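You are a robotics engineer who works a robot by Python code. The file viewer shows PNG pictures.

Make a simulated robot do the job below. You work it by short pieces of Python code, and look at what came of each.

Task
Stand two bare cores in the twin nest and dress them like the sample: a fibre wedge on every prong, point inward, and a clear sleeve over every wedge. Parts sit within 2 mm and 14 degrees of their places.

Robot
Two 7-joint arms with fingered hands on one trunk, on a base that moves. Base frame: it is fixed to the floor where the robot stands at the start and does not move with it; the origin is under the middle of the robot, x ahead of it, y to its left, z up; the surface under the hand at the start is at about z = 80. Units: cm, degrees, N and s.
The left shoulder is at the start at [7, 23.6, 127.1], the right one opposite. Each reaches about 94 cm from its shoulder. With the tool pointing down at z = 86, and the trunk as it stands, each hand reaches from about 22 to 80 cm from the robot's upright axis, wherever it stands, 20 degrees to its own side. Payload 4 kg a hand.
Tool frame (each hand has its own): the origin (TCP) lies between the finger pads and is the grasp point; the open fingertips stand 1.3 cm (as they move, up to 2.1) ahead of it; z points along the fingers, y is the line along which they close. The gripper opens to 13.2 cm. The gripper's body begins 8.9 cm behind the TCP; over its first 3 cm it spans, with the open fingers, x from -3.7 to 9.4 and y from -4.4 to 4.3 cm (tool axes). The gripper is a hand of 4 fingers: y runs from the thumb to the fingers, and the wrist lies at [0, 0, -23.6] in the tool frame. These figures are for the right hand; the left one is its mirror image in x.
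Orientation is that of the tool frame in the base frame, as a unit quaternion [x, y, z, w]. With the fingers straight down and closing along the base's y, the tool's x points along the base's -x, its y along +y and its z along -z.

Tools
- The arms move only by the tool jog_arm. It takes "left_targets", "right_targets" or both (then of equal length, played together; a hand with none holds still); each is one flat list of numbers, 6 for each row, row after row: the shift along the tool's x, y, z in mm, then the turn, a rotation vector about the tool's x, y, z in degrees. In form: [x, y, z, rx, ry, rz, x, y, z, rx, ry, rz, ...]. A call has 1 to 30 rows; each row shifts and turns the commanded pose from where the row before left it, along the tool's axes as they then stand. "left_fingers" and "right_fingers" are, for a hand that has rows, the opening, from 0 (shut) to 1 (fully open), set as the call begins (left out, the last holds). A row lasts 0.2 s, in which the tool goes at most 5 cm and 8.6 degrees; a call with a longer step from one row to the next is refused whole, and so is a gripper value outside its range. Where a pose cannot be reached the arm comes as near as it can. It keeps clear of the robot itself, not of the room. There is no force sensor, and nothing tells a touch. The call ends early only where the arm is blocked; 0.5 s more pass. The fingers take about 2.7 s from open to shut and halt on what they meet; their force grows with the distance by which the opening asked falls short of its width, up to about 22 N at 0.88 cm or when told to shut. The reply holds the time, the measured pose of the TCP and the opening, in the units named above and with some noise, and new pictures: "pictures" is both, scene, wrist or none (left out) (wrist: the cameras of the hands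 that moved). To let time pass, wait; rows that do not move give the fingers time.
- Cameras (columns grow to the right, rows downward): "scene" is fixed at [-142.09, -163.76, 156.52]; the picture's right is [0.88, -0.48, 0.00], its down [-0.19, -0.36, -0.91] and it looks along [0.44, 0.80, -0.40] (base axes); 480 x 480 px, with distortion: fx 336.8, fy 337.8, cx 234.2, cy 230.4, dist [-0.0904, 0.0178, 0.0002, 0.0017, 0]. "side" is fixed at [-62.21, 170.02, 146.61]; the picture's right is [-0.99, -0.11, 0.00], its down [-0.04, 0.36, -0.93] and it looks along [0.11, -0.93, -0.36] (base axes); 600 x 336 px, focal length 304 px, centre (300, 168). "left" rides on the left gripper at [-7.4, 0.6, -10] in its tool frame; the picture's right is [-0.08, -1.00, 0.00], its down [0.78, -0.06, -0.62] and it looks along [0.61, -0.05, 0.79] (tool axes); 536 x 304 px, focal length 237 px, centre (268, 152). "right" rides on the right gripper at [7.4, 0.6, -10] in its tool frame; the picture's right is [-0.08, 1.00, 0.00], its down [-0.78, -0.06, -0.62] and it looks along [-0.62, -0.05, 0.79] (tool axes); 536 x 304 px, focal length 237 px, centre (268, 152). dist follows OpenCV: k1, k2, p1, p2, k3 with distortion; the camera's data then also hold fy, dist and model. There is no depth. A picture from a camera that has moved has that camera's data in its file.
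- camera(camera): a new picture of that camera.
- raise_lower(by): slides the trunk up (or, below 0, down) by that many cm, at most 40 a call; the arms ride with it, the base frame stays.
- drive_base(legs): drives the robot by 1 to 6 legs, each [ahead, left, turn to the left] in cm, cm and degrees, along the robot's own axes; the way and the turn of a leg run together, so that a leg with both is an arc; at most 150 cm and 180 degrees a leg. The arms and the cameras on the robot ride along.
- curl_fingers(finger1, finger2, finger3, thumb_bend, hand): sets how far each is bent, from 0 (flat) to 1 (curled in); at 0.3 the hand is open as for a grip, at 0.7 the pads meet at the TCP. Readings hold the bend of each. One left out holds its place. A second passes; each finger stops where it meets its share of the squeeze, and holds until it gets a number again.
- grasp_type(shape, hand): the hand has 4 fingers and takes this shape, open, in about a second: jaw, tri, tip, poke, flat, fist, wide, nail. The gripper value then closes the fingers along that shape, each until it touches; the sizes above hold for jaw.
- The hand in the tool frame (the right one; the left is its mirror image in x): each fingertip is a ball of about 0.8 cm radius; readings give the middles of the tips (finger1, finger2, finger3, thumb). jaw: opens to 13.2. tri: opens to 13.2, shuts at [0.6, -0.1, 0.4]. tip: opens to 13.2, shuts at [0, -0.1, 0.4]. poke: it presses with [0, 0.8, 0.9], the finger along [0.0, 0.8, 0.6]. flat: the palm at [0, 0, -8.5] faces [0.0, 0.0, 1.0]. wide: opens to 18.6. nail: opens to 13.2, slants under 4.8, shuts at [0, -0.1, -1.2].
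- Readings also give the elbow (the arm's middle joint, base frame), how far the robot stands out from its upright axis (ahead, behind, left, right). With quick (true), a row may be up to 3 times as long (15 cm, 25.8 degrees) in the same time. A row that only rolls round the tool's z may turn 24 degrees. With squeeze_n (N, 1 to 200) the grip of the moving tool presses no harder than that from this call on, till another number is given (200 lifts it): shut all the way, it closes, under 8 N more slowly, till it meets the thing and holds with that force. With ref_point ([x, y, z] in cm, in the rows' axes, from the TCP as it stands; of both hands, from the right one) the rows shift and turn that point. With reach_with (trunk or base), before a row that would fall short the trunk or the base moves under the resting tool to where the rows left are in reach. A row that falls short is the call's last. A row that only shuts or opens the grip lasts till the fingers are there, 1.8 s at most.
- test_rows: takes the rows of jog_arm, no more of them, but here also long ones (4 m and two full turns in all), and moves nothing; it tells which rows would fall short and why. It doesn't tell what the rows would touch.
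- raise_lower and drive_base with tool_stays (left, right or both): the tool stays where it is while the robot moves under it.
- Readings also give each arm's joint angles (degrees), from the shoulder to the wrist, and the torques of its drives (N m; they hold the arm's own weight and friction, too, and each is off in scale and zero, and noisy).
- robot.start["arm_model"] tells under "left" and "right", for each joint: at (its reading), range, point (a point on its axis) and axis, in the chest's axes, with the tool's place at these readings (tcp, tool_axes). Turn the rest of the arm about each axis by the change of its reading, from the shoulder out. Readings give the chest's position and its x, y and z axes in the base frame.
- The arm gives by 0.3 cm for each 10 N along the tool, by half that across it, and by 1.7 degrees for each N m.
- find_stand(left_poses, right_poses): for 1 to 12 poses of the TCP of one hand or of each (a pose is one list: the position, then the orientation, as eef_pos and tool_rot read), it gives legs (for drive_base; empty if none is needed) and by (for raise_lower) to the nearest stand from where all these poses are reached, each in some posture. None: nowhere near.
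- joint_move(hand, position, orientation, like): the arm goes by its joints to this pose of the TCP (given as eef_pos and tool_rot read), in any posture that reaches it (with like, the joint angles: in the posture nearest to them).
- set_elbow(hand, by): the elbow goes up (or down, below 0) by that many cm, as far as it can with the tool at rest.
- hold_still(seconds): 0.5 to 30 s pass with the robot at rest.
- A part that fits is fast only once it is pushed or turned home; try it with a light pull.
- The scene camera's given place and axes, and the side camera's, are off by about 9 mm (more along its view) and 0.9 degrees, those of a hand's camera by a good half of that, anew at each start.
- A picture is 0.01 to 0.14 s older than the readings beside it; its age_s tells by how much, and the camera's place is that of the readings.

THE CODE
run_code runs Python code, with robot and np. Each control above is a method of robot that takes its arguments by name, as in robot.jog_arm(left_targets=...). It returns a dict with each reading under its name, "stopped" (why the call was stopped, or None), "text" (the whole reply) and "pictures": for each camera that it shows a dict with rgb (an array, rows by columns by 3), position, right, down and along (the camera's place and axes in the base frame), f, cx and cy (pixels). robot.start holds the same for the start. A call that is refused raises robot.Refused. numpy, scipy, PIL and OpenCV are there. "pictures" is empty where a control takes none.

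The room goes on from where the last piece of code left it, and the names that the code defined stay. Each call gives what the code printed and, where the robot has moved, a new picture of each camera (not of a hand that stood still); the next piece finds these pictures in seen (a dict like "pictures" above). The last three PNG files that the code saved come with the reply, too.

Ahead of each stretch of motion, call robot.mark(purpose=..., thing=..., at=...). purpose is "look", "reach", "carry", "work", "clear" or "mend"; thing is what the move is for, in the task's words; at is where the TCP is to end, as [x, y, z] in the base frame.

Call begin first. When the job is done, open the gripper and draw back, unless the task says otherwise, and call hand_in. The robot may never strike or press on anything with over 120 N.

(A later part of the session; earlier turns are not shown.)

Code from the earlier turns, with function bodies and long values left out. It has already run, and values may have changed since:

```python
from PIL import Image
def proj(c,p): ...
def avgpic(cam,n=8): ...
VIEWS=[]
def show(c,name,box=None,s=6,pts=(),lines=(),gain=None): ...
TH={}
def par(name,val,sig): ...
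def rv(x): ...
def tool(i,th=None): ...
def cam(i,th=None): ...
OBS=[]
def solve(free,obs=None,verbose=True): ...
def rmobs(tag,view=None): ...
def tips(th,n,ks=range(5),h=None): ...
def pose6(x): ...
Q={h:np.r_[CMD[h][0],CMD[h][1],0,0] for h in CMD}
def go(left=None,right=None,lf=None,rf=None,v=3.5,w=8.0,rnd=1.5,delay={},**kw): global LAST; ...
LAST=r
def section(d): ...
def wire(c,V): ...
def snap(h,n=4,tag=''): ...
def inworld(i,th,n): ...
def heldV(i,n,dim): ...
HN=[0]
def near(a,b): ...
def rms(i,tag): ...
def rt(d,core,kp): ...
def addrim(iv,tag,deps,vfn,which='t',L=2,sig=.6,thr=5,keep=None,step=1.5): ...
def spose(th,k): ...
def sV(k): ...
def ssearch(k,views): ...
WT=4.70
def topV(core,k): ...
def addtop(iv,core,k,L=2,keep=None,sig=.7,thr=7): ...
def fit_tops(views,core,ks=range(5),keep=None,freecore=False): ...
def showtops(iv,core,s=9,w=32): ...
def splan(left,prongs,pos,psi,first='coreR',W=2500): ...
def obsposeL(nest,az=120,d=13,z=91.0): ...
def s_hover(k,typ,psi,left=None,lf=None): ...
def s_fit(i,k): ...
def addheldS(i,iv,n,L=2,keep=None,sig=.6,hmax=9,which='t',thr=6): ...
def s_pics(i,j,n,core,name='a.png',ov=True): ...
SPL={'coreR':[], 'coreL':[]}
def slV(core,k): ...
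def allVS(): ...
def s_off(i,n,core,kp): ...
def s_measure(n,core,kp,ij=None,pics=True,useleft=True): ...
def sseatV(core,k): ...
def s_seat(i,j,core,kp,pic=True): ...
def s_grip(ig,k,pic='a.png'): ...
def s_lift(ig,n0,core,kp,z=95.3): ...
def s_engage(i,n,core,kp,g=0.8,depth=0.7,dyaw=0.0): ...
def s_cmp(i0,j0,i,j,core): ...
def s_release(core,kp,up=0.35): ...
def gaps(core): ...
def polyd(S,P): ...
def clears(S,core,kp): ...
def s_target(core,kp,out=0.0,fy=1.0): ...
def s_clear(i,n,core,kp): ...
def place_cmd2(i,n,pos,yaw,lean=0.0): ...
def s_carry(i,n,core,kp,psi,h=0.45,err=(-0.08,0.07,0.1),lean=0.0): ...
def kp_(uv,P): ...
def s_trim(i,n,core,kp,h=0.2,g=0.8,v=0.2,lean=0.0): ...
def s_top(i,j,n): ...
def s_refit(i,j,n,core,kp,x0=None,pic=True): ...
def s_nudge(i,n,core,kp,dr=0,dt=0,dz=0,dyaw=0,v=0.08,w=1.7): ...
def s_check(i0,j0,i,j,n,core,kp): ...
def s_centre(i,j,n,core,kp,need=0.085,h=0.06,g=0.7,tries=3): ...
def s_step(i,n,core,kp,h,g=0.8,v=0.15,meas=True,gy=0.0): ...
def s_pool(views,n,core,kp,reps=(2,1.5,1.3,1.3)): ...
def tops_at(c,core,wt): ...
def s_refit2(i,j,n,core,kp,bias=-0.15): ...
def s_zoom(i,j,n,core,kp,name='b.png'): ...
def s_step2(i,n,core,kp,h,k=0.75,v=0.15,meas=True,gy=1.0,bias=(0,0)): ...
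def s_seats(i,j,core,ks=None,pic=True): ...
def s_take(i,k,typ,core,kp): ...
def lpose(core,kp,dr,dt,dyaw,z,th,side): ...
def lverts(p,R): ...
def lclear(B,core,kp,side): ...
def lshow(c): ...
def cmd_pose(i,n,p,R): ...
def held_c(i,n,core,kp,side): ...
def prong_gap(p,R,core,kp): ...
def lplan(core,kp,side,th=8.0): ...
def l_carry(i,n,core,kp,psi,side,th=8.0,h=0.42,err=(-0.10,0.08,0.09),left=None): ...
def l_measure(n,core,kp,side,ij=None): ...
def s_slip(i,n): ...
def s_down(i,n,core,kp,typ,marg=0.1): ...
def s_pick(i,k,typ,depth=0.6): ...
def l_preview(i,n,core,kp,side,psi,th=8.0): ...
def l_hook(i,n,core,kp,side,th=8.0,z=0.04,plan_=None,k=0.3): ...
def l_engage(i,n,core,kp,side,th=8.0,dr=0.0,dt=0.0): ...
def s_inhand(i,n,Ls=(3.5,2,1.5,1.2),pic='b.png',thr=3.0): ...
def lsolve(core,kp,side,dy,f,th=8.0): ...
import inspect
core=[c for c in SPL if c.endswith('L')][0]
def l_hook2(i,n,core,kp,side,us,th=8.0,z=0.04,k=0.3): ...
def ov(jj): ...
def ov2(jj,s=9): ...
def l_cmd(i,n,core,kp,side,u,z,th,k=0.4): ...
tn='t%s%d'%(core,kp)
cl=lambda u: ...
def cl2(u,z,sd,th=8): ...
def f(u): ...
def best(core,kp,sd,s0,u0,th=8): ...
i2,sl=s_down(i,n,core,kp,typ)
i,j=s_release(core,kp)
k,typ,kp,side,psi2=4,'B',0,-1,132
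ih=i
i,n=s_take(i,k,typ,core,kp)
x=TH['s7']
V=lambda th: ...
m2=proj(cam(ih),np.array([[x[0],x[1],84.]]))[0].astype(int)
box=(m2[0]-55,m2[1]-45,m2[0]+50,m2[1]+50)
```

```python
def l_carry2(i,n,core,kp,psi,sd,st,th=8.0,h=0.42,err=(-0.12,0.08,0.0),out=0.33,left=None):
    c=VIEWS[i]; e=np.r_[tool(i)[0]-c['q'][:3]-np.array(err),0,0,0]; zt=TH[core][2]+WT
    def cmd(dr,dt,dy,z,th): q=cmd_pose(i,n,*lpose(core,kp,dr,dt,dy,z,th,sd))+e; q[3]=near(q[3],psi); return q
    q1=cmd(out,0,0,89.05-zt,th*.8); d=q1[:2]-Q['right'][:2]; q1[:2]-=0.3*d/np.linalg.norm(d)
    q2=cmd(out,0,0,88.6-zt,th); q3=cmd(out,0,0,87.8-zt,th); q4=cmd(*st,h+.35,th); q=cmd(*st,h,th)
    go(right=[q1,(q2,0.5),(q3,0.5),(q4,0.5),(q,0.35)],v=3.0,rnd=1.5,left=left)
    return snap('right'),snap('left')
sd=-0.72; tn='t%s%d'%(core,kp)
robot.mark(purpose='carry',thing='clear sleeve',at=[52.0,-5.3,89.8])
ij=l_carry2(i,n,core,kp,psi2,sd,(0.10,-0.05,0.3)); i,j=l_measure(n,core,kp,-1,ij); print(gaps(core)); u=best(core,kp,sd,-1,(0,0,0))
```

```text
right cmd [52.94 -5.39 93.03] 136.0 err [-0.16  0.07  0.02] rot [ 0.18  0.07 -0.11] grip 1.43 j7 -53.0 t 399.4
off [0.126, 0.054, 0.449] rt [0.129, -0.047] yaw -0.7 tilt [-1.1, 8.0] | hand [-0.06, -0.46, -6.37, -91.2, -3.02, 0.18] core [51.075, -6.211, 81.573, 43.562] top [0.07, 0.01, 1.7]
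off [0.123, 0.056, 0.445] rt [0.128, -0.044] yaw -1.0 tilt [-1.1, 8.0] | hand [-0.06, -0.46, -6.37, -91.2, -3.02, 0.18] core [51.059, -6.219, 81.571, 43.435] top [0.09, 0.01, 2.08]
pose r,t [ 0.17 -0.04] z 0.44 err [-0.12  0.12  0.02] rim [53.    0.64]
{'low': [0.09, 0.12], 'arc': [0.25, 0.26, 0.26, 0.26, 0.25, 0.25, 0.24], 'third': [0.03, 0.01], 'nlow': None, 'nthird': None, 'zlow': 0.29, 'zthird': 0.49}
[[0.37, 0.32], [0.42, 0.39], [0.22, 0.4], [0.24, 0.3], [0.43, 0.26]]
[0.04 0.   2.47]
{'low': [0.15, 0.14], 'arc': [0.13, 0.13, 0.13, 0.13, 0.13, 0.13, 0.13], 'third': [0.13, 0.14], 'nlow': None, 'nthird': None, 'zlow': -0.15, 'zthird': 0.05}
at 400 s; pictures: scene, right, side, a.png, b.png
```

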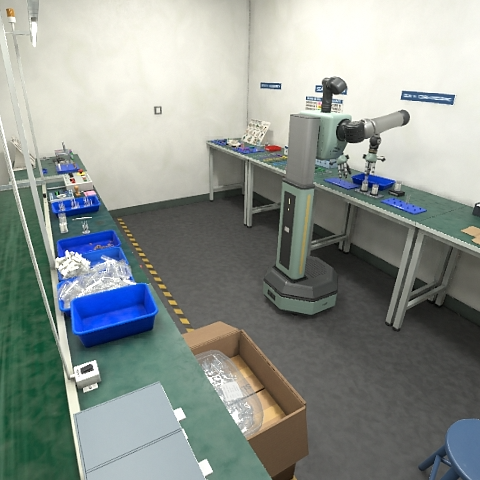

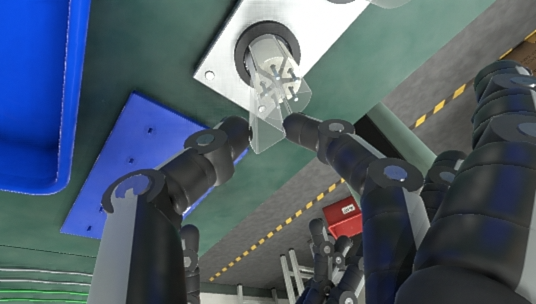

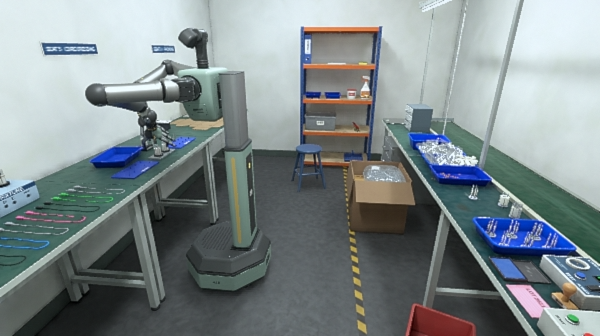

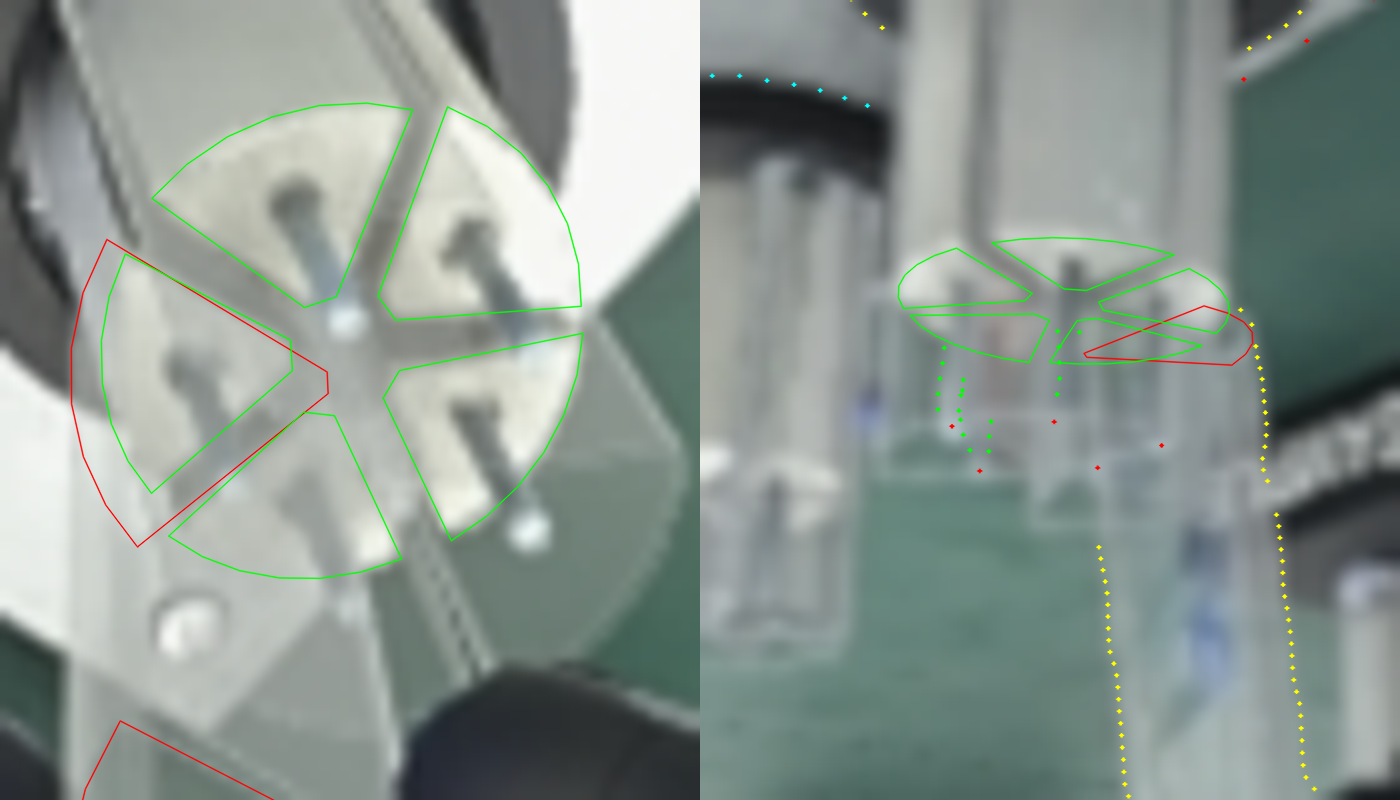

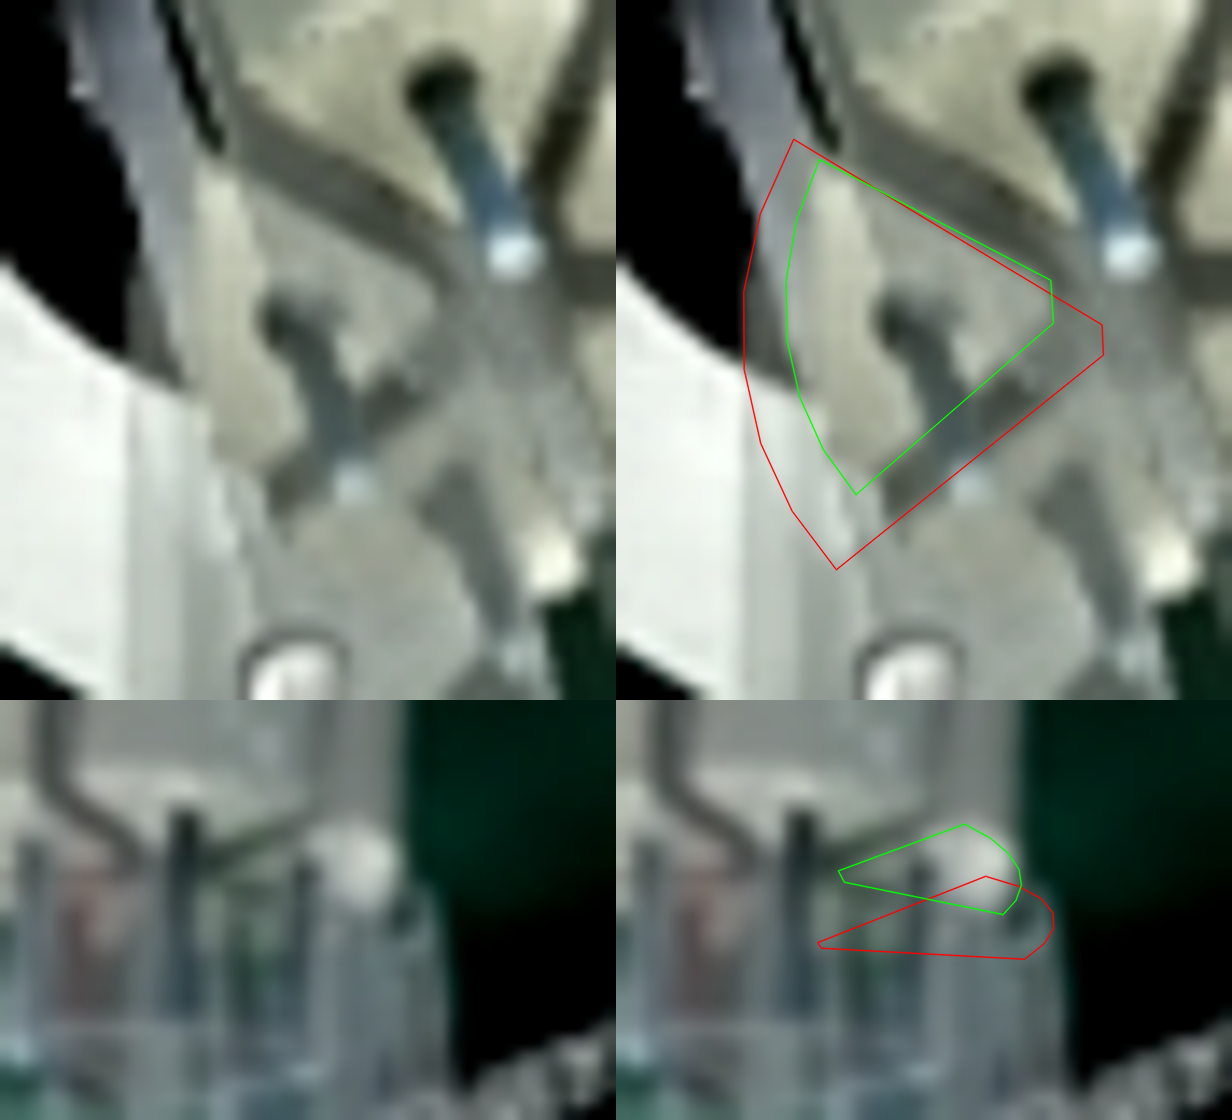

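```python
print(s_slip(i,n), TH[n])
i0=[o['view'] for o in OBS if o['tag'].startswith(n)]; print(sorted(set(i0)))
ia=min(i0)
box=(235,60,305,165)
Image.fromarray(np.hstack([show(cam(v),None,box,8,lines=([wire(cam(v),heldV(v,n,'sdim')(TH))[:2]] if L else None) or []) for v,L in ((ia,1),(i,0),(i,1))])).save('a.png')
```

```text
rim residual 63 [0.84 1.65]
1.1236811189346134 [ -0.06  -0.46  -6.37 -91.2   -3.02   0.18]
[308, 309, 310]
at 400 s; pictures: a.png
```

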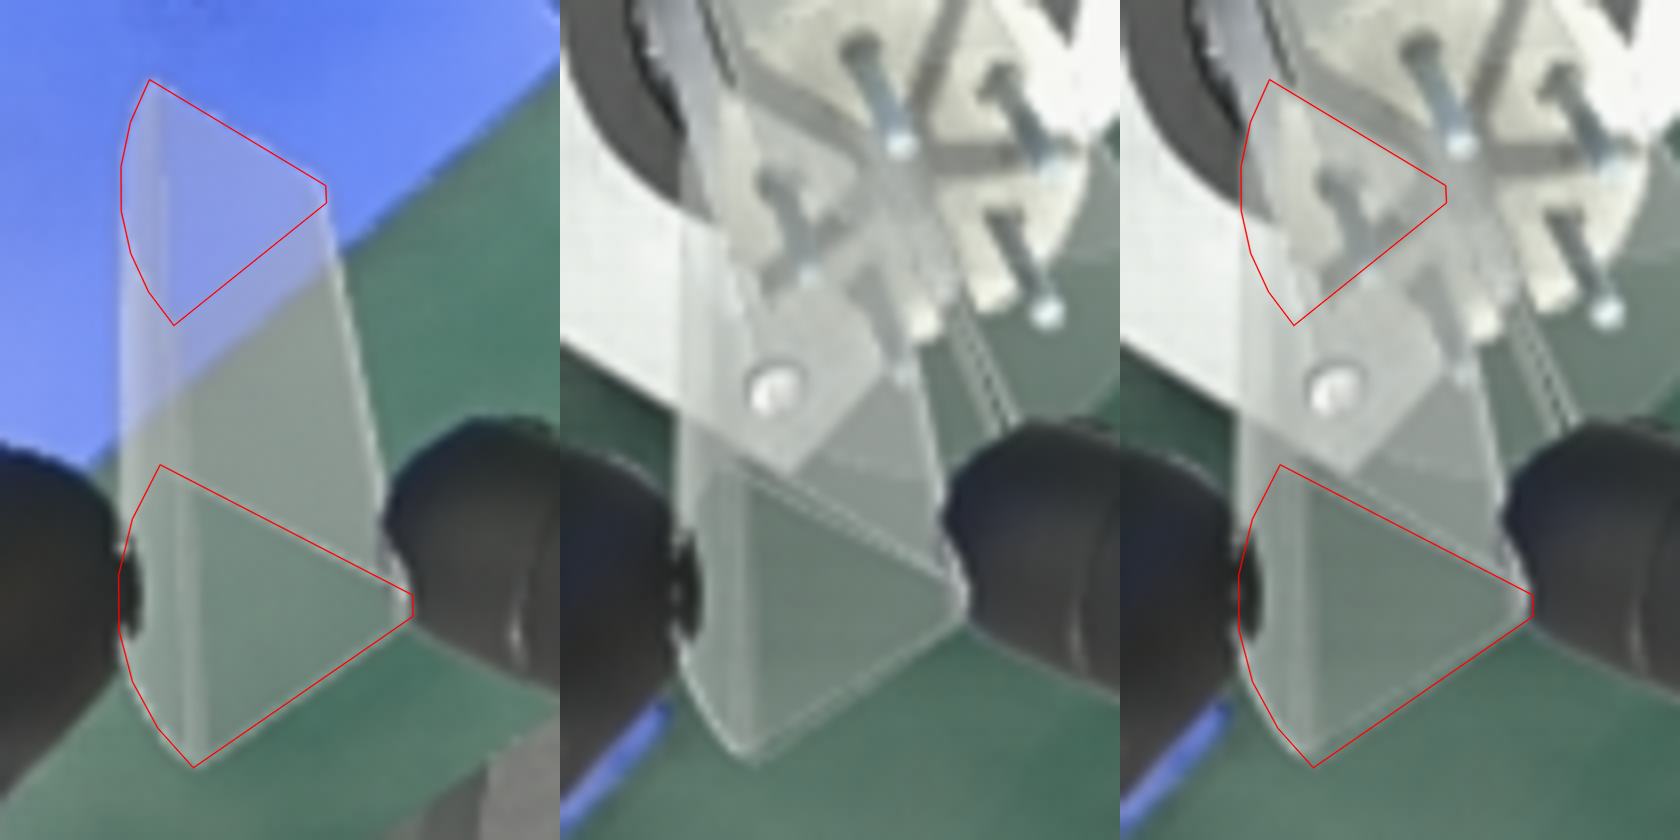

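```python
i_old=i
i=snap('right'); 
Image.fromarray(np.hstack([show(cam(v),None,box,8,lines=([wire(cam(v),heldV(v,n,'sdim')(TH))[:2]] if L else None) or []) for v,L in ((i_old,0),(i,0),(i,1))])).save('a.png')
print(LAST['right_fingertips'], LAST.get('time'))
```

```text
[[2.32, 9.5, -0.71], [-0.06, 1.53, 0.54], [-2.31, 9.53, -0.61], [0.02, -1.78, 0.33]] None
at 400 s; pictures: a.png
```

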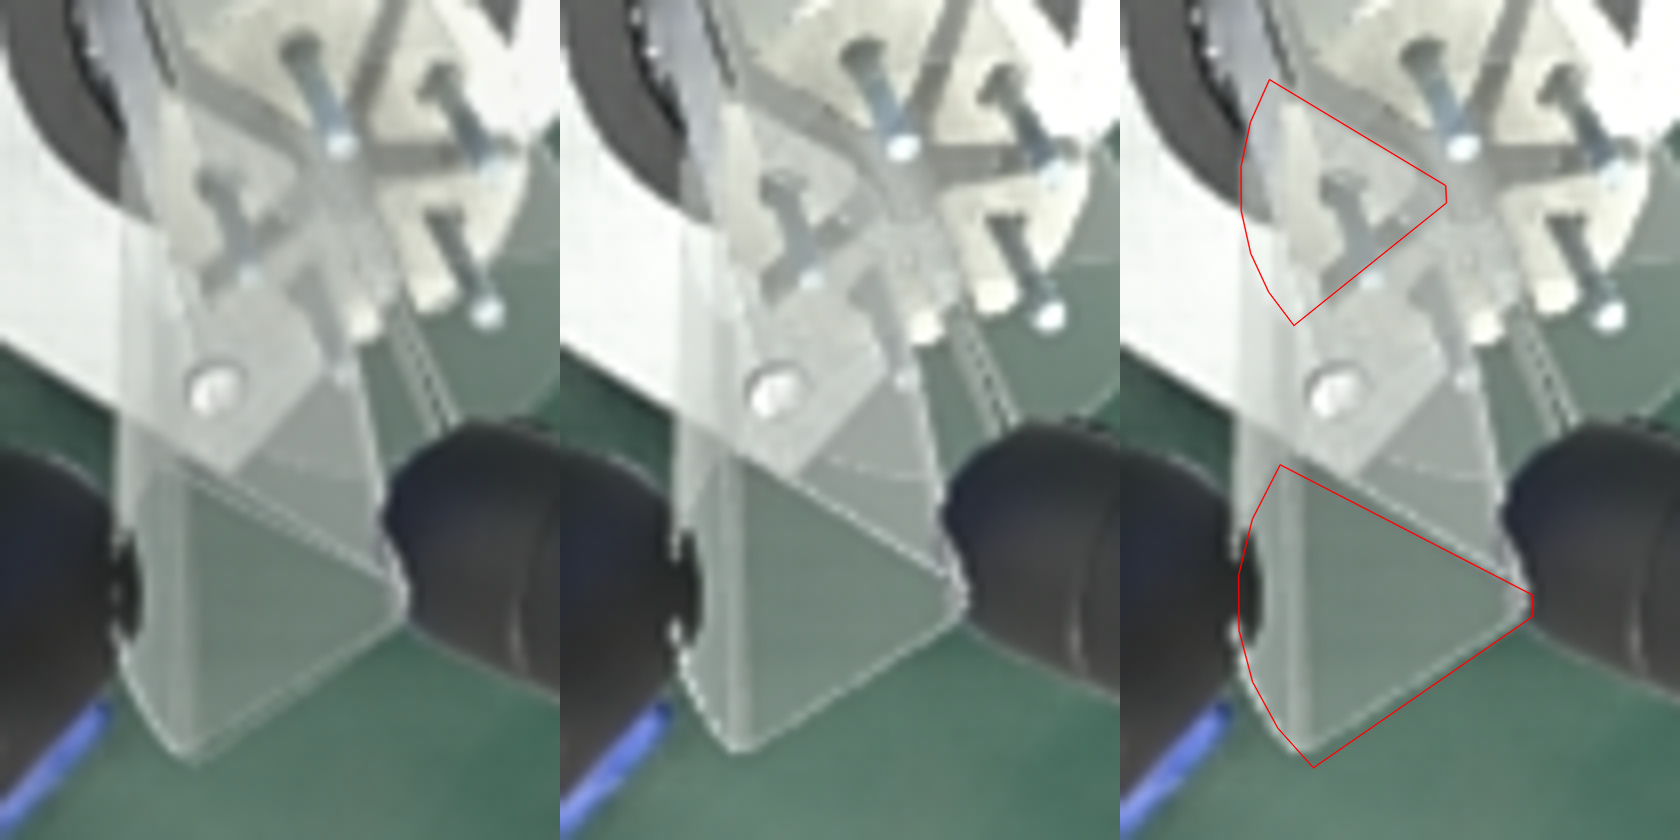

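```python
j=snap('left')
```

```text
(i, j, n, core, kp, x0=None, pic=True)
at 400 s; pictures: none, as the robot has not moved
```

```python
n_old=n
x0=TH[n].copy(); x0[3]+=4.5; x0[0]+=0.08
n=s_refit(i,j,n_old,core,kp,x0=x0)
```

```text
h43_ [  0.17  -0.48  -6.36 -94.74  -2.97  -2.81] was [ -0.06  -0.46  -6.37 -91.2   -3.02   0.18] +- [0.06 0.01 0.03 0.43 0.12 0.46] [(311, 'h43_r', [65.0, 0.26]), (311, 'h43_e', [86.0, 0.33]), (312, 'h43_e', [72.0, 0.33])]
(array([-0.02,  0.23,  0.4 ]), np.float64(-4.775885228345686), array([ 1.01, 10.2 ]))
at 400 s; pictures: b.png
```

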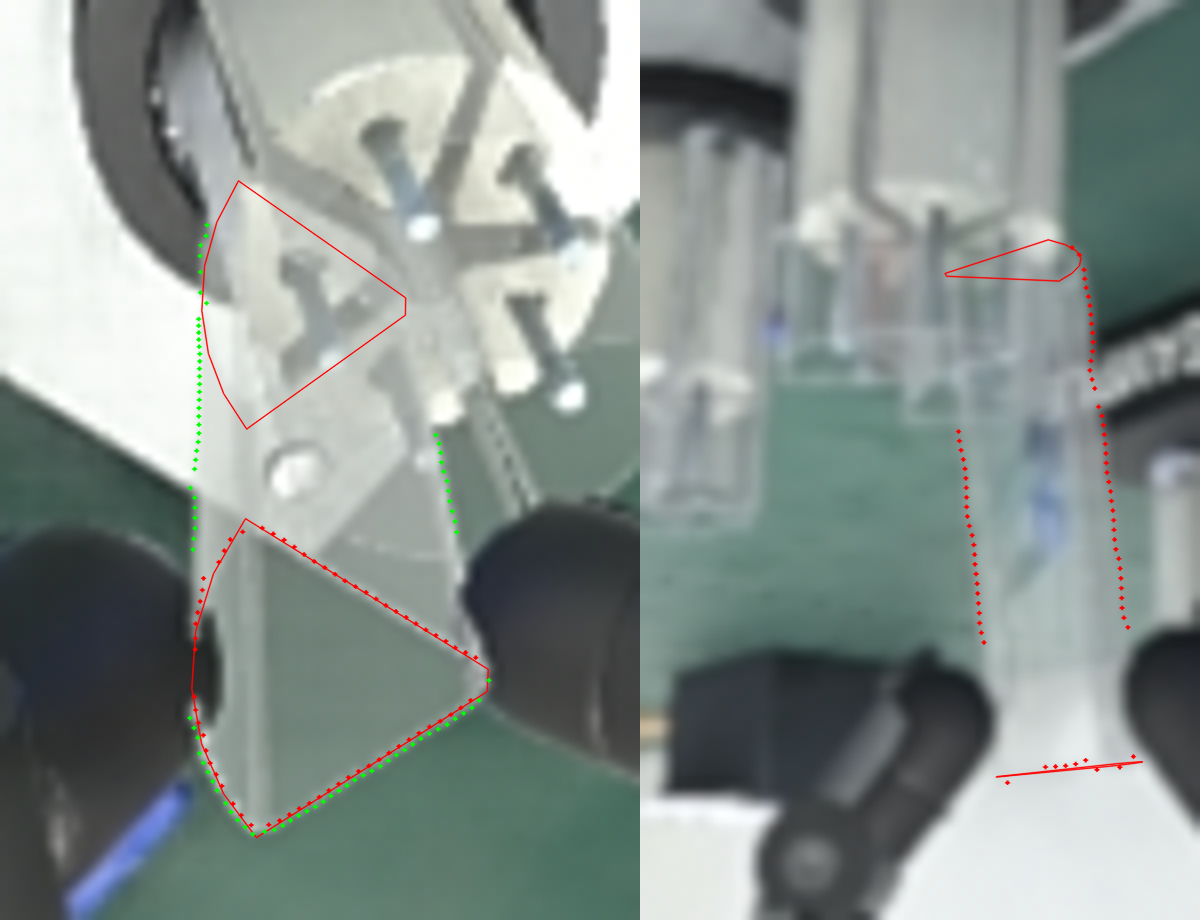

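```python
VIEWS[i]['rgb']=avgpic('right',24)[0]['rgb']; VIEWS[j]['rgb']=avgpic('left',24)[0]['rgb']
def crop(iv,box,s,lo=None,hi=None,lines=()):
    from PIL import ImageDraw
    im=np.asarray(cam(iv)['rgb'],float)[box[1]:box[3],box[0]:box[2]]
    lo=np.percentile(im,3) if lo is None else lo; hi=np.percentile(im,99) if hi is None else hi
    im=np.clip((im-lo)/(hi-lo),0,1)*255
    I=Image.fromarray(im.astype(np.uint8)).resize((im.shape[1]*s,im.shape[0]*s),Image.BICUBIC); d=ImageDraw.Draw(I)
    for P,c in lines:
        P=(np.asarray(P)-[box[0],box[1]]+0.5)*s; d.line([tuple(p) for p in P],fill=c)
    return np.asarray(I)
def ring(iv,nn,h=0):
    V=heldV(i,nn,'sdim')(TH); m=len(V)//2; B=V[:m]+(V[m:]-V[:m])*h/6.57; return proj(cam(iv),np.vstack([B,B[:1]]))
bx=(244,62,286,110)
a=crop(i,bx,16,110,235); b=crop(i,bx,16,110,235,[(ring(i,n),'red'),(ring(i,n_old),'blue'),(wire(cam(i),topV(core,kp)(TH))[1],'lime')])
Image.fromarray(np.hstack([a,b])).save('a.png')
m=proj(cam(j),tips(TH,core,[kp],h=WT))[0].astype(int); bx=(m[0]-20,m[1]-10,m[0]+22,m[1]+70)
a=crop(j,bx,13,60,190); b=crop(j,bx,13,60,190,[(ring(j,nn,h),c) for nn,c in((n,'red'),(n_old,'blue')) for h in (0,2.3,4,6.57)])
Image.fromarray(np.hstack([a,b])).save('b.png')
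```

```text
at 400 s; pictures: a.png, b.png
```

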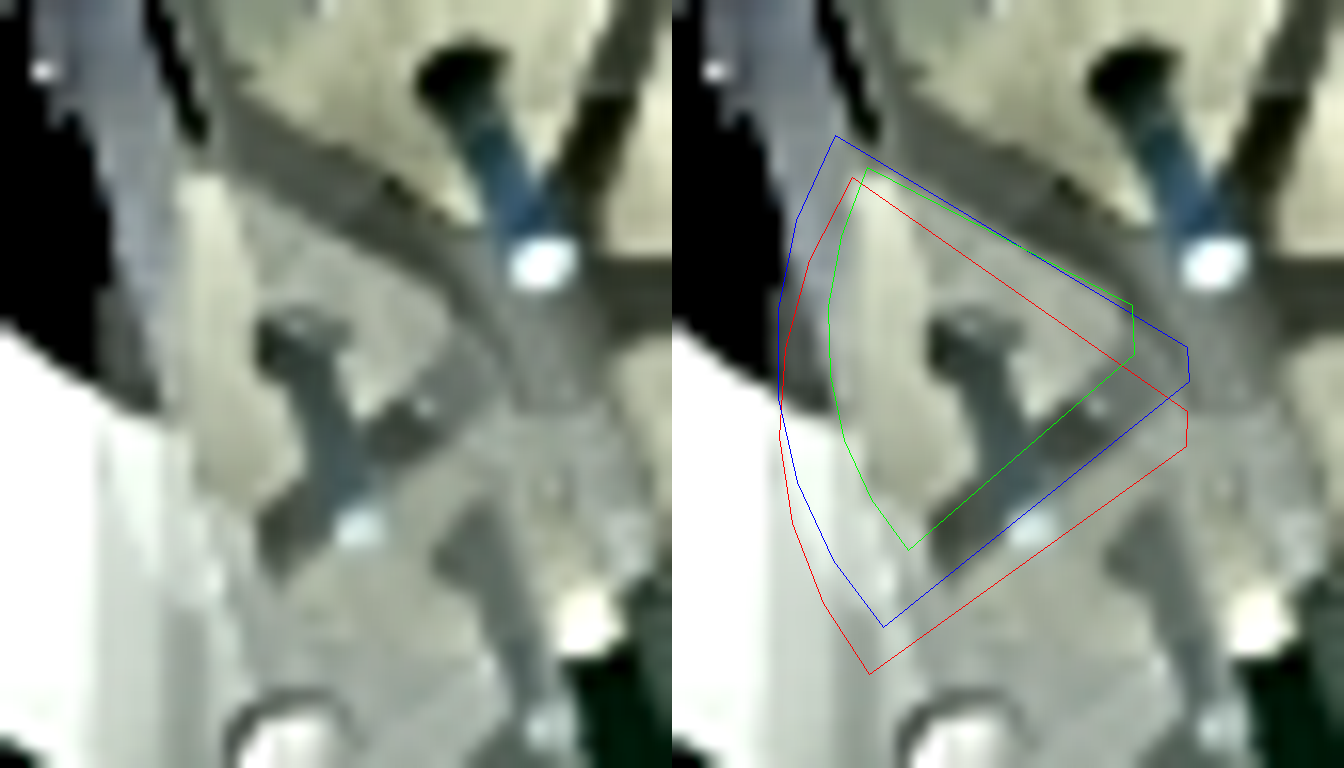

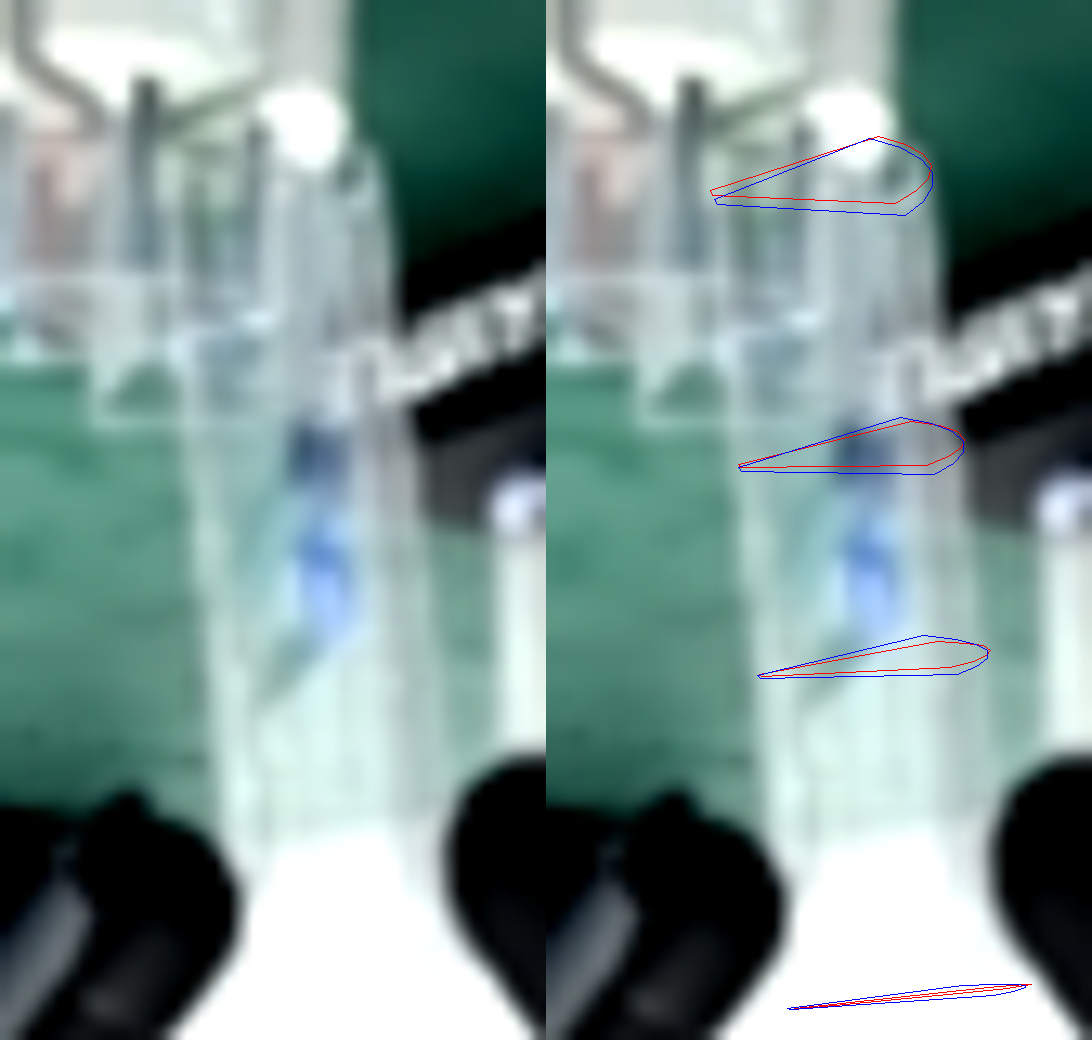

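```python
def rimfit(iv,x0,sig):
    par('tmpA',x0,np.array(sig))
    for L in (2.5,1.8,1.3,1.2):
        addrim(iv,'tmpAr',['tmpA'],heldV(iv,'tmpA','sdim'),'t',L,.6,thr=4)
        s=solve(['tmpA'],obs=[o for o in OBS if o['tag']=='tmpAr' and o['view']==iv],verbose=False)
    r=rms(iv,'tmpAr'); rmobs('tmpAr'); p,R=pose6(TH['tmpA'])
    print(iv,np.round(TH['tmpA'],3).tolist(),'+-',np.round(s['tmpA'],2).tolist(),'top',np.round(p+R@[0,0,6.57],3).tolist(),np.round(r,2)); return TH['tmpA'].copy()
for zs in (0.004,0.3):
    for x0 in (TH[n_old],TH[n]):
        x=x0.copy(); x[3]=-91.5; x[2]=-6.366; rimfit(308,np.r_[TH[n_old][:5],TH[n_old][5]],[3,.02,zs,8,.2,20])
        x[3]=-94.5; rimfit(i,x,[3,.02,zs,8,.2,20])
    print()
```

```text
308 [-0.006, -0.454, -6.365, -90.636, -3.021, -0.369] +- [0.1, 0.02, 0.0, 0.57, 0.14, 0.89] top [-0.048, -0.107, 0.195] [61.    0.14]
311 [0.119, -0.465, -6.366, -94.528, -2.883, -2.432] +- [0.11, 0.02, 0.0, 0.52, 0.13, 0.96] top [-0.16, -0.135, 0.19] [66.    0.24]
308 [-0.006, -0.454, -6.365, -90.636, -3.021, -0.369] +- [0.1, 0.02, 0.0, 0.57, 0.14, 0.89] top [-0.048, -0.107, 0.195] [61.    0.14]
311 [0.131, -0.475, -6.366, -94.535, -2.957, -2.536] +- [0.11, 0.02, 0.0, 0.52, 0.13, 0.97] top [-0.159, -0.136, 0.189] [66.    0.24]

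308 [0.011, -0.454, -6.373, -90.63, -3.017, -0.469] +- [0.25, 0.02, 0.11, 0.58, 0.15, 1.65] top [-0.043, -0.108, 0.187] [61.    0.14]
311 [-0.001, -0.463, -6.315, -94.547, -2.908, -1.697] +- [0.26, 0.02, 0.1, 0.52, 0.14, 1.71] top [-0.195, -0.129, 0.244] [66.    0.24]
308 [0.011, -0.454, -6.373, -90.63, -3.017, -0.469] +- [0.25, 0.02, 0.11, 0.58, 0.15, 1.65] top [-0.043, -0.108, 0.187] [61.    0.14]
311 [0.088, -0.474, -6.348, -94.543, -2.966, -2.272] +- [0.26, 0.02, 0.1, 0.53, 0.14, 1.76] top [-0.172, -0.134, 0.208] [66.    0.24]
at 400 s; pictures: none, as the robot has not moved
```

```python
bx=(244,62,286,110)
im=np.asarray(cam(i)['rgb'],float)
def cropA(A,box,s,lo,hi,lines=()):
    from PIL import ImageDraw
    a=np.clip((A[box[1]:box[3],box[0]:box[2]]-lo)/(hi-lo),0,1)*255
    I=Image.fromarray(a.astype(np.uint8)).convert('RGB').resize((a.shape[1]*s,a.shape[0]*s),Image.BICUBIC); d=ImageDraw.Draw(I)
    for P,c in lines:
        P=(np.asarray(P)-[box[0],box[1]]+0.5)*s; d.line([tuple(p) for p in P],fill=c)
    return np.asarray(I)
g=im.mean(2); Ls=[(ring(i,n),'red'),(ring(i,n_old),'blue')]
old=np.asarray(cam(i_old)['rgb'],float).mean(2)
Image.fromarray(np.vstack([np.hstack([cropA(g,bx,12,125,175),cropA(g,bx,12,165,215),cropA(g,bx,12,125,175,Ls)]),np.hstack([cropA(old,bx,12,125,175),cropA(old,bx,12,165,215),cropA(g-old,bx,12,-15,20,Ls)])])).save('a.png')
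print(cam(j)['position'] if 'position' in cam(j) else cam(j).keys(), cam(i)['position'] if 'position' in cam(i) else '')
```

```text
[38.07 14.39 95.95] [ 59.1   -9.84 102.27]
at 400 s; pictures: a.png
```

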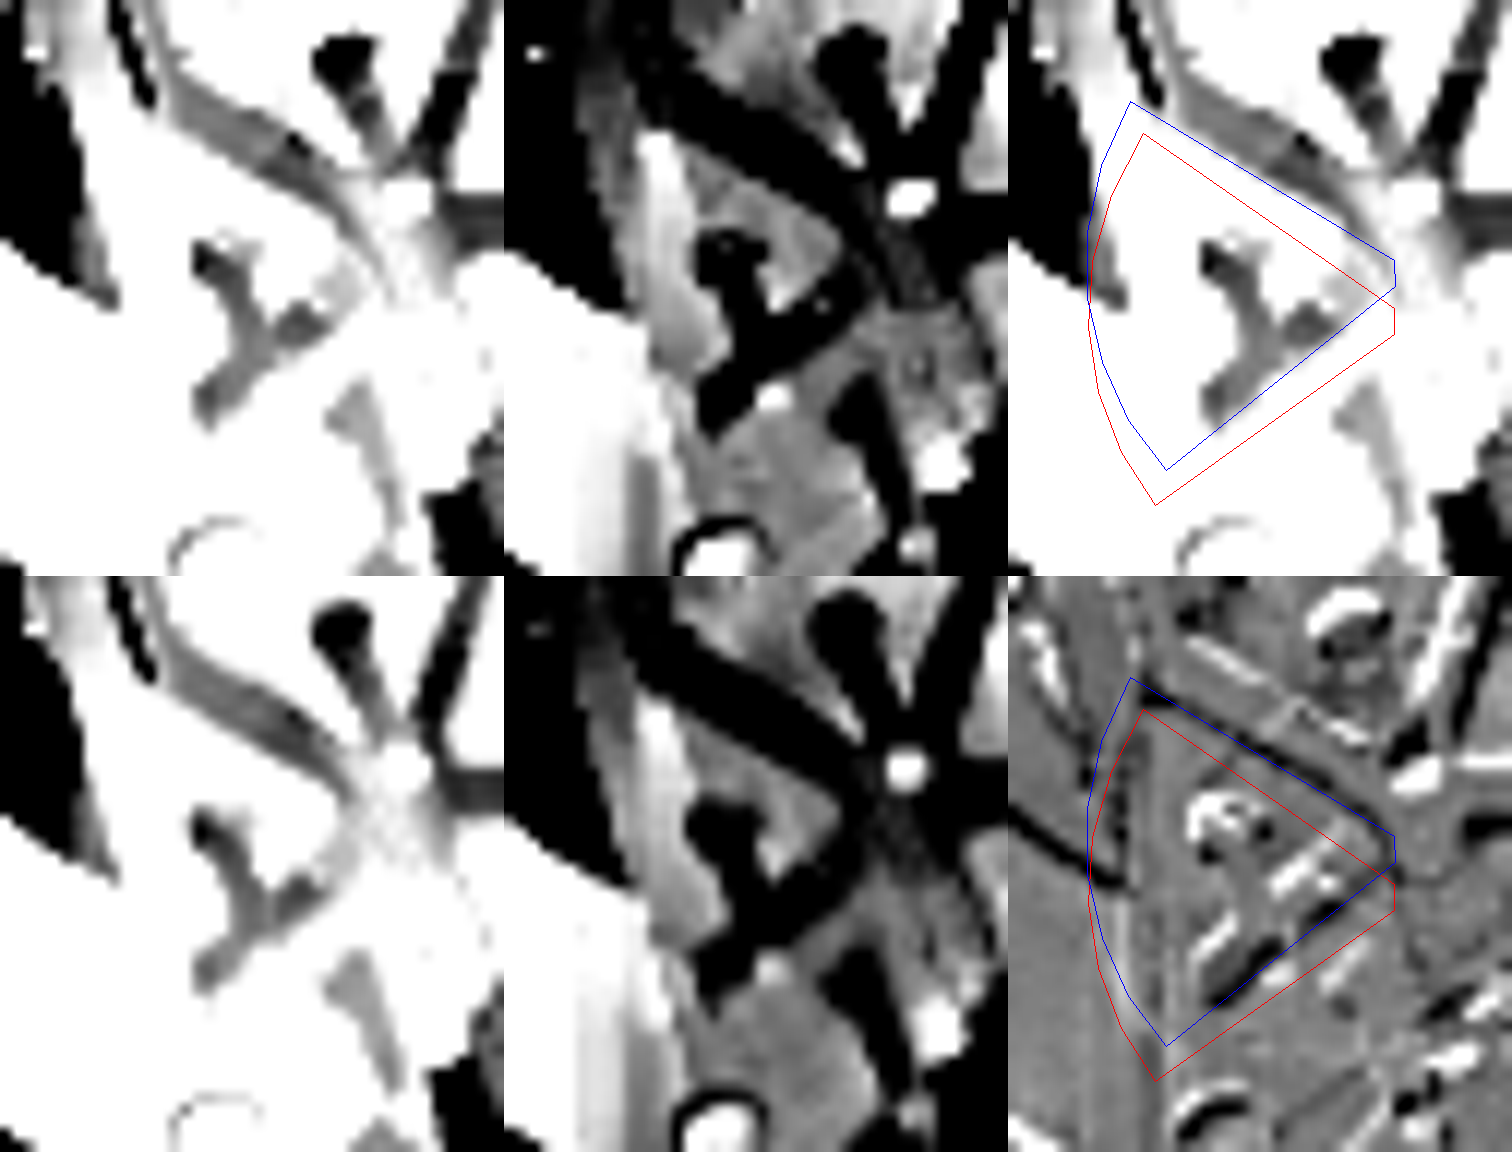

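```python
def nbgap(p,R,core,kp):
    """centre-line distance of held side walls to the seated neighbours' facing walls, at mouth and neighbours' top: [apex end, outer end]"""
    s=section(TH['sdim']); m=len(s); out={}
    for sg in (-1,1):
        k2=(kp+sg)%5
        if k2 not in SPL[core]: continue
        N=sseatV(core,k2)(TH); zt=N[m:,2].mean(); r=[]
        for z in (p[2],zt):
            B=np.c_[s,np.zeros(m)]@R.T+p; B=B+np.outer((z-B[:,2])/R[2,2],R[:,2]); f=(z-N[:m,2].mean())/6.57; M=N[:m]+(N[m:]-N[:m])*f
            A_,B_=(B[1,:2],B[2,:2]) if sg<0 else (B[-1,:2],B[0,:2]); D=B_-A_; nr=np.array([-D[1],D[0]])/np.linalg.norm(D)
            r+=list(-((M[[0,-1],:2] if sg<0 else M[[1,2],:2])-A_)@nr)
        out[sg]=np.round(r,2).tolist()
    return out
TH[n_old+'x']=np.array([-0.067,-0.458,-6.366,-91.605,-3.109,0.3])
for nn in (n_old+'x',n):
    p,R=inworld(i,TH,nn); print(nn,np.round(rt(p-tips(TH,core,[kp],h=WT)[0],core,kp),2),nbgap(p,R,core,kp),'prong %.2f'%prong_gap(p,R,core,kp)); lshow(held_c(i,nn,core,kp,-1))
for u in ((0.04,0,2.4),(0.04,0,0),(0.08,0.0,0),(0,0,0)):
    p,R=lpose(core,kp,*u,0.05,8,sd); print(u,nbgap(p,R,core,kp),'prong %.2f'%prong_gap(p,R,core,kp))
print(TH['ucoreL4'],TH['ucoreL1'],TH[core],TH[tn])
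```

```text
h42_x [ 0.17 -0.06] {-1: [-0.04, 0.12, -0.05, 0.11], 1: [0.25, 0.23, 0.47, 0.45]} prong 0.14
{'low': [0.1, 0.14], 'arc': [0.26, 0.26, 0.26, 0.26, 0.25, 0.25, 0.24], 'third': [0.02, -0.02], 'nlow': None, 'nthird': None, 'zlow': 0.23, 'zthird': 0.42}
h43_ [0.19 0.18] {-1: [0.21, 0.26, 0.15, 0.2], 1: [0.0, 0.08, 0.29, 0.37]} prong 0.24
{'low': [-0.13, -0.01], 'arc': [0.1, 0.15, 0.2, 0.26, 0.31, 0.36, 0.4], 'third': [0.24, 0.13], 'nlow': None, 'nthird': None, 'zlow': 0.2, 'zthird': 0.5}
(0.04, 0, 2.4) {-1: [-0.09, 0.13, -0.11, 0.1], 1: [0.15, 0.07, 0.42, 0.34]} prong 0.22
(0.04, 0, 0) {-1: [-0.06, 0.08, -0.07, 0.07], 1: [0.12, 0.11, 0.38, 0.38]} prong 0.22
(0.08, 0.0, 0) {-1: [-0.03, 0.11, -0.05, 0.09], 1: [0.14, 0.13, 0.41, 0.4]} prong 0.20
(0, 0, 0) {-1: [-0.08, 0.06, -0.09, 0.04], 1: [0.09, 0.09, 0.36, 0.36]} prong 0.25
[-0.01  0.02  0.07 -4.37 -0.42  0.24] [ 0.03  0.01  0.1  -0.3   0.44  0.12] [51.06 -6.22 81.57 43.43] [0.09 0.01 2.08]
at 400 s; pictures: none, as the robot has not moved
```

```python
TH['mid']=np.array([0.03,-0.47,-6.366,-94.6,-2.97,-1.65])
bx=(258,72,284,98); print(np.round(g[78:92,266:280]).astype(int))
Ls=[(ring(i,n),'red'),(ring(i,n_old+'x'),'blue'),(ring(i,'mid'),'lime')]
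Image.fromarray(np.vstack([np.hstack([cropA(g,bx,22,135,185),cropA(g,bx,22,135,185,Ls)]),np.hstack([cropA(old,bx,22,135,185),cropA(old,bx,22,135,185,Ls[1:2])])])).save('a.png')
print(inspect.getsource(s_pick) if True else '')
```

```text
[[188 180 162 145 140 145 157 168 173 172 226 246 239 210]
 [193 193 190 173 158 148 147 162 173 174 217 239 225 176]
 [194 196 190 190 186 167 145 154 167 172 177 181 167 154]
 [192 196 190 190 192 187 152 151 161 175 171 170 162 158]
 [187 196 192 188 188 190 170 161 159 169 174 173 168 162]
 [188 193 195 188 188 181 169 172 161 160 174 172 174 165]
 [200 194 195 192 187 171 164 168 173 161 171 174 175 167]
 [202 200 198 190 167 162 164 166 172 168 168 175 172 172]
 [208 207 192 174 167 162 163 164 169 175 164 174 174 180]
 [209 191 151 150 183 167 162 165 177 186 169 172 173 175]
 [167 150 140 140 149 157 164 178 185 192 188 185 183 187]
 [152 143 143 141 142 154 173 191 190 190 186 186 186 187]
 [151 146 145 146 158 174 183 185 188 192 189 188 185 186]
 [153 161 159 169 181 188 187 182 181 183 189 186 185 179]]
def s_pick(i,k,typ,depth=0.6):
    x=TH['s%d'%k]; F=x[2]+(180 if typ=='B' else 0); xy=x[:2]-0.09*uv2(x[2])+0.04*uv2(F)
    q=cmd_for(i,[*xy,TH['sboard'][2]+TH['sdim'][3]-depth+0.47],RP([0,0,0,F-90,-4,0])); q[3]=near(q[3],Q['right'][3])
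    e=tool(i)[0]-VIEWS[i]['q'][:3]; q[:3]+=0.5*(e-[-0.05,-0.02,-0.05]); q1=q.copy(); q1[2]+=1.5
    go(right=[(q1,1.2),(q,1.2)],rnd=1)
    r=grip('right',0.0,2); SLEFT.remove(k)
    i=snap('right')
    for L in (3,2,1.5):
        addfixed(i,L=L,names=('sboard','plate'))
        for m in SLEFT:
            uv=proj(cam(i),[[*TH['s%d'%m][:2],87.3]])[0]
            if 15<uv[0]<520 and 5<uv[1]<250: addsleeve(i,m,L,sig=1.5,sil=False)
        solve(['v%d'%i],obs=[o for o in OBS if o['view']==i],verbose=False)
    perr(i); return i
at 400 s; pictures: a.png
```

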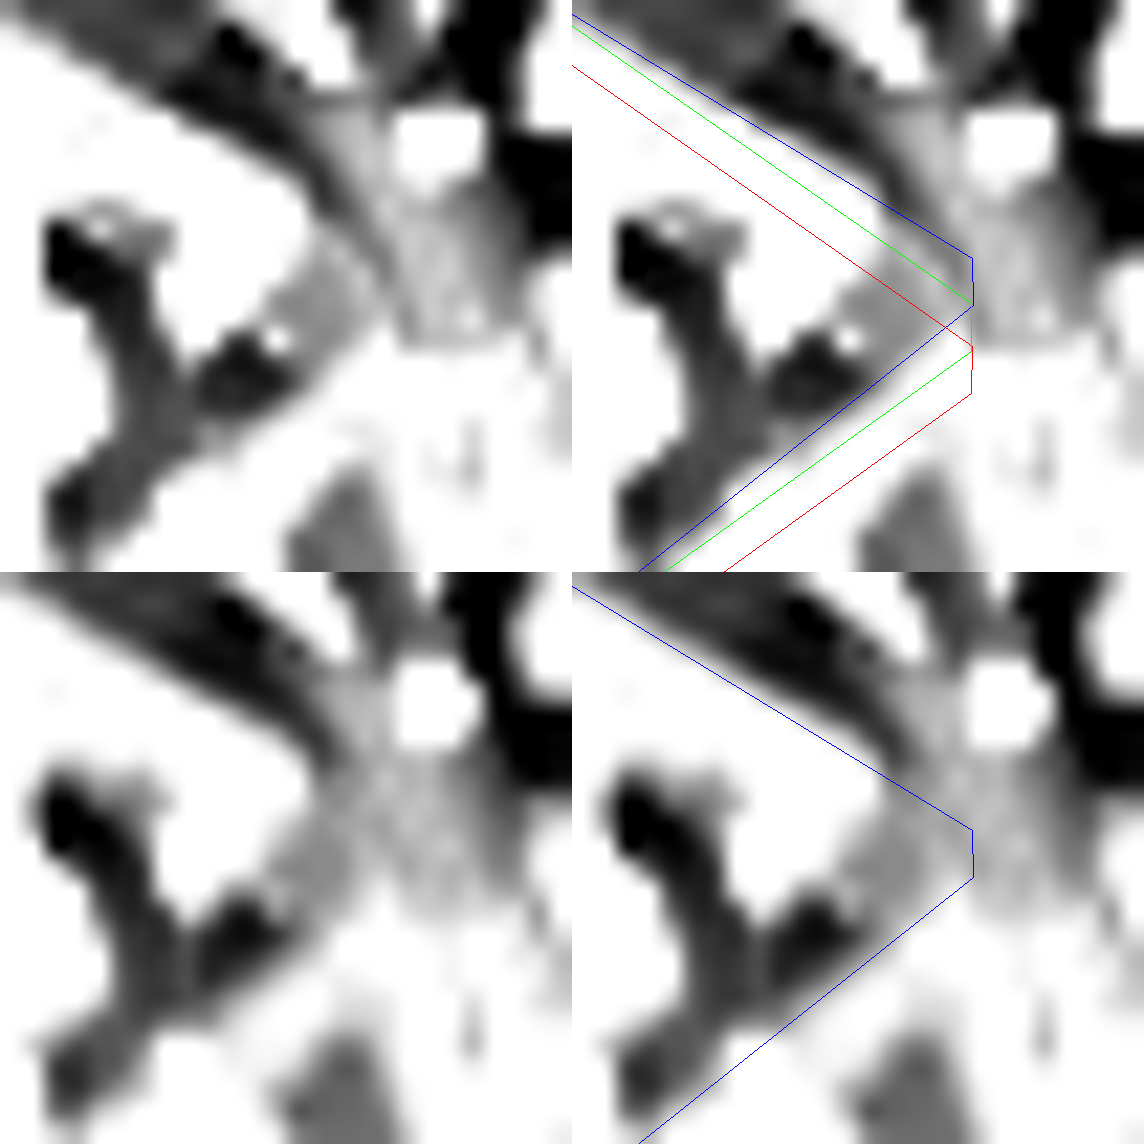

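```python
HN[0]+=1; n='h%d_'%HN[0]; par(n,TH['mid'],np.array([.012,.05,.004,2,.5,.3]))
i,j=l_measure(n,core,kp,-1,(i,j)); print(gaps(core)); u=best(core,kp,sd,-1,(0,0,0)); print(s_slip(i,n))
```

```text
off [0.078, 0.12, 0.395] rt [0.139, 0.033] yaw -4.2 tilt [0.1, 9.5] | hand [0.03, -0.46, -6.37, -94.56, -2.88, -1.68] core [51.055, -6.228, 81.57, 43.463] top [0.1, 0.01, 1.73]
off [0.078, 0.119, 0.396] rt [0.138, 0.033] yaw -4.1 tilt [0.1, 9.5] | hand [0.03, -0.46, -6.37, -94.55, -2.87, -1.68] core [51.054, -6.23, 81.569, 43.457] top [0.1, 0.01, 1.65]
pose r,t [0.19 0.04] z 0.40 err [-0.1   0.1  -0.04] rim [62.    0.21]
{'low': [-0.01, 0.09], 'arc': [0.18, 0.21, 0.24, 0.27, 0.3, 0.31, 0.33], 'third': [0.12, 0.02], 'nlow': None, 'nthird': None, 'zlow': 0.21, 'zthird': 0.47}
[[0.37, 0.32], [0.44, 0.38], [0.21, 0.41], [0.26, 0.25], [0.38, 0.31]]
[0.04 0.01 2.03]
{'low': [0.15, 0.14], 'arc': [0.13, 0.13, 0.13, 0.13, 0.13, 0.13, 0.13], 'third': [0.13, 0.14], 'nlow': None, 'nthird': None, 'zlow': -0.15, 'zthird': 0.05}
rim residual 63 [0.09 0.16]
0.10901709782700666
at 400 s; pictures: a.png, b.png
```

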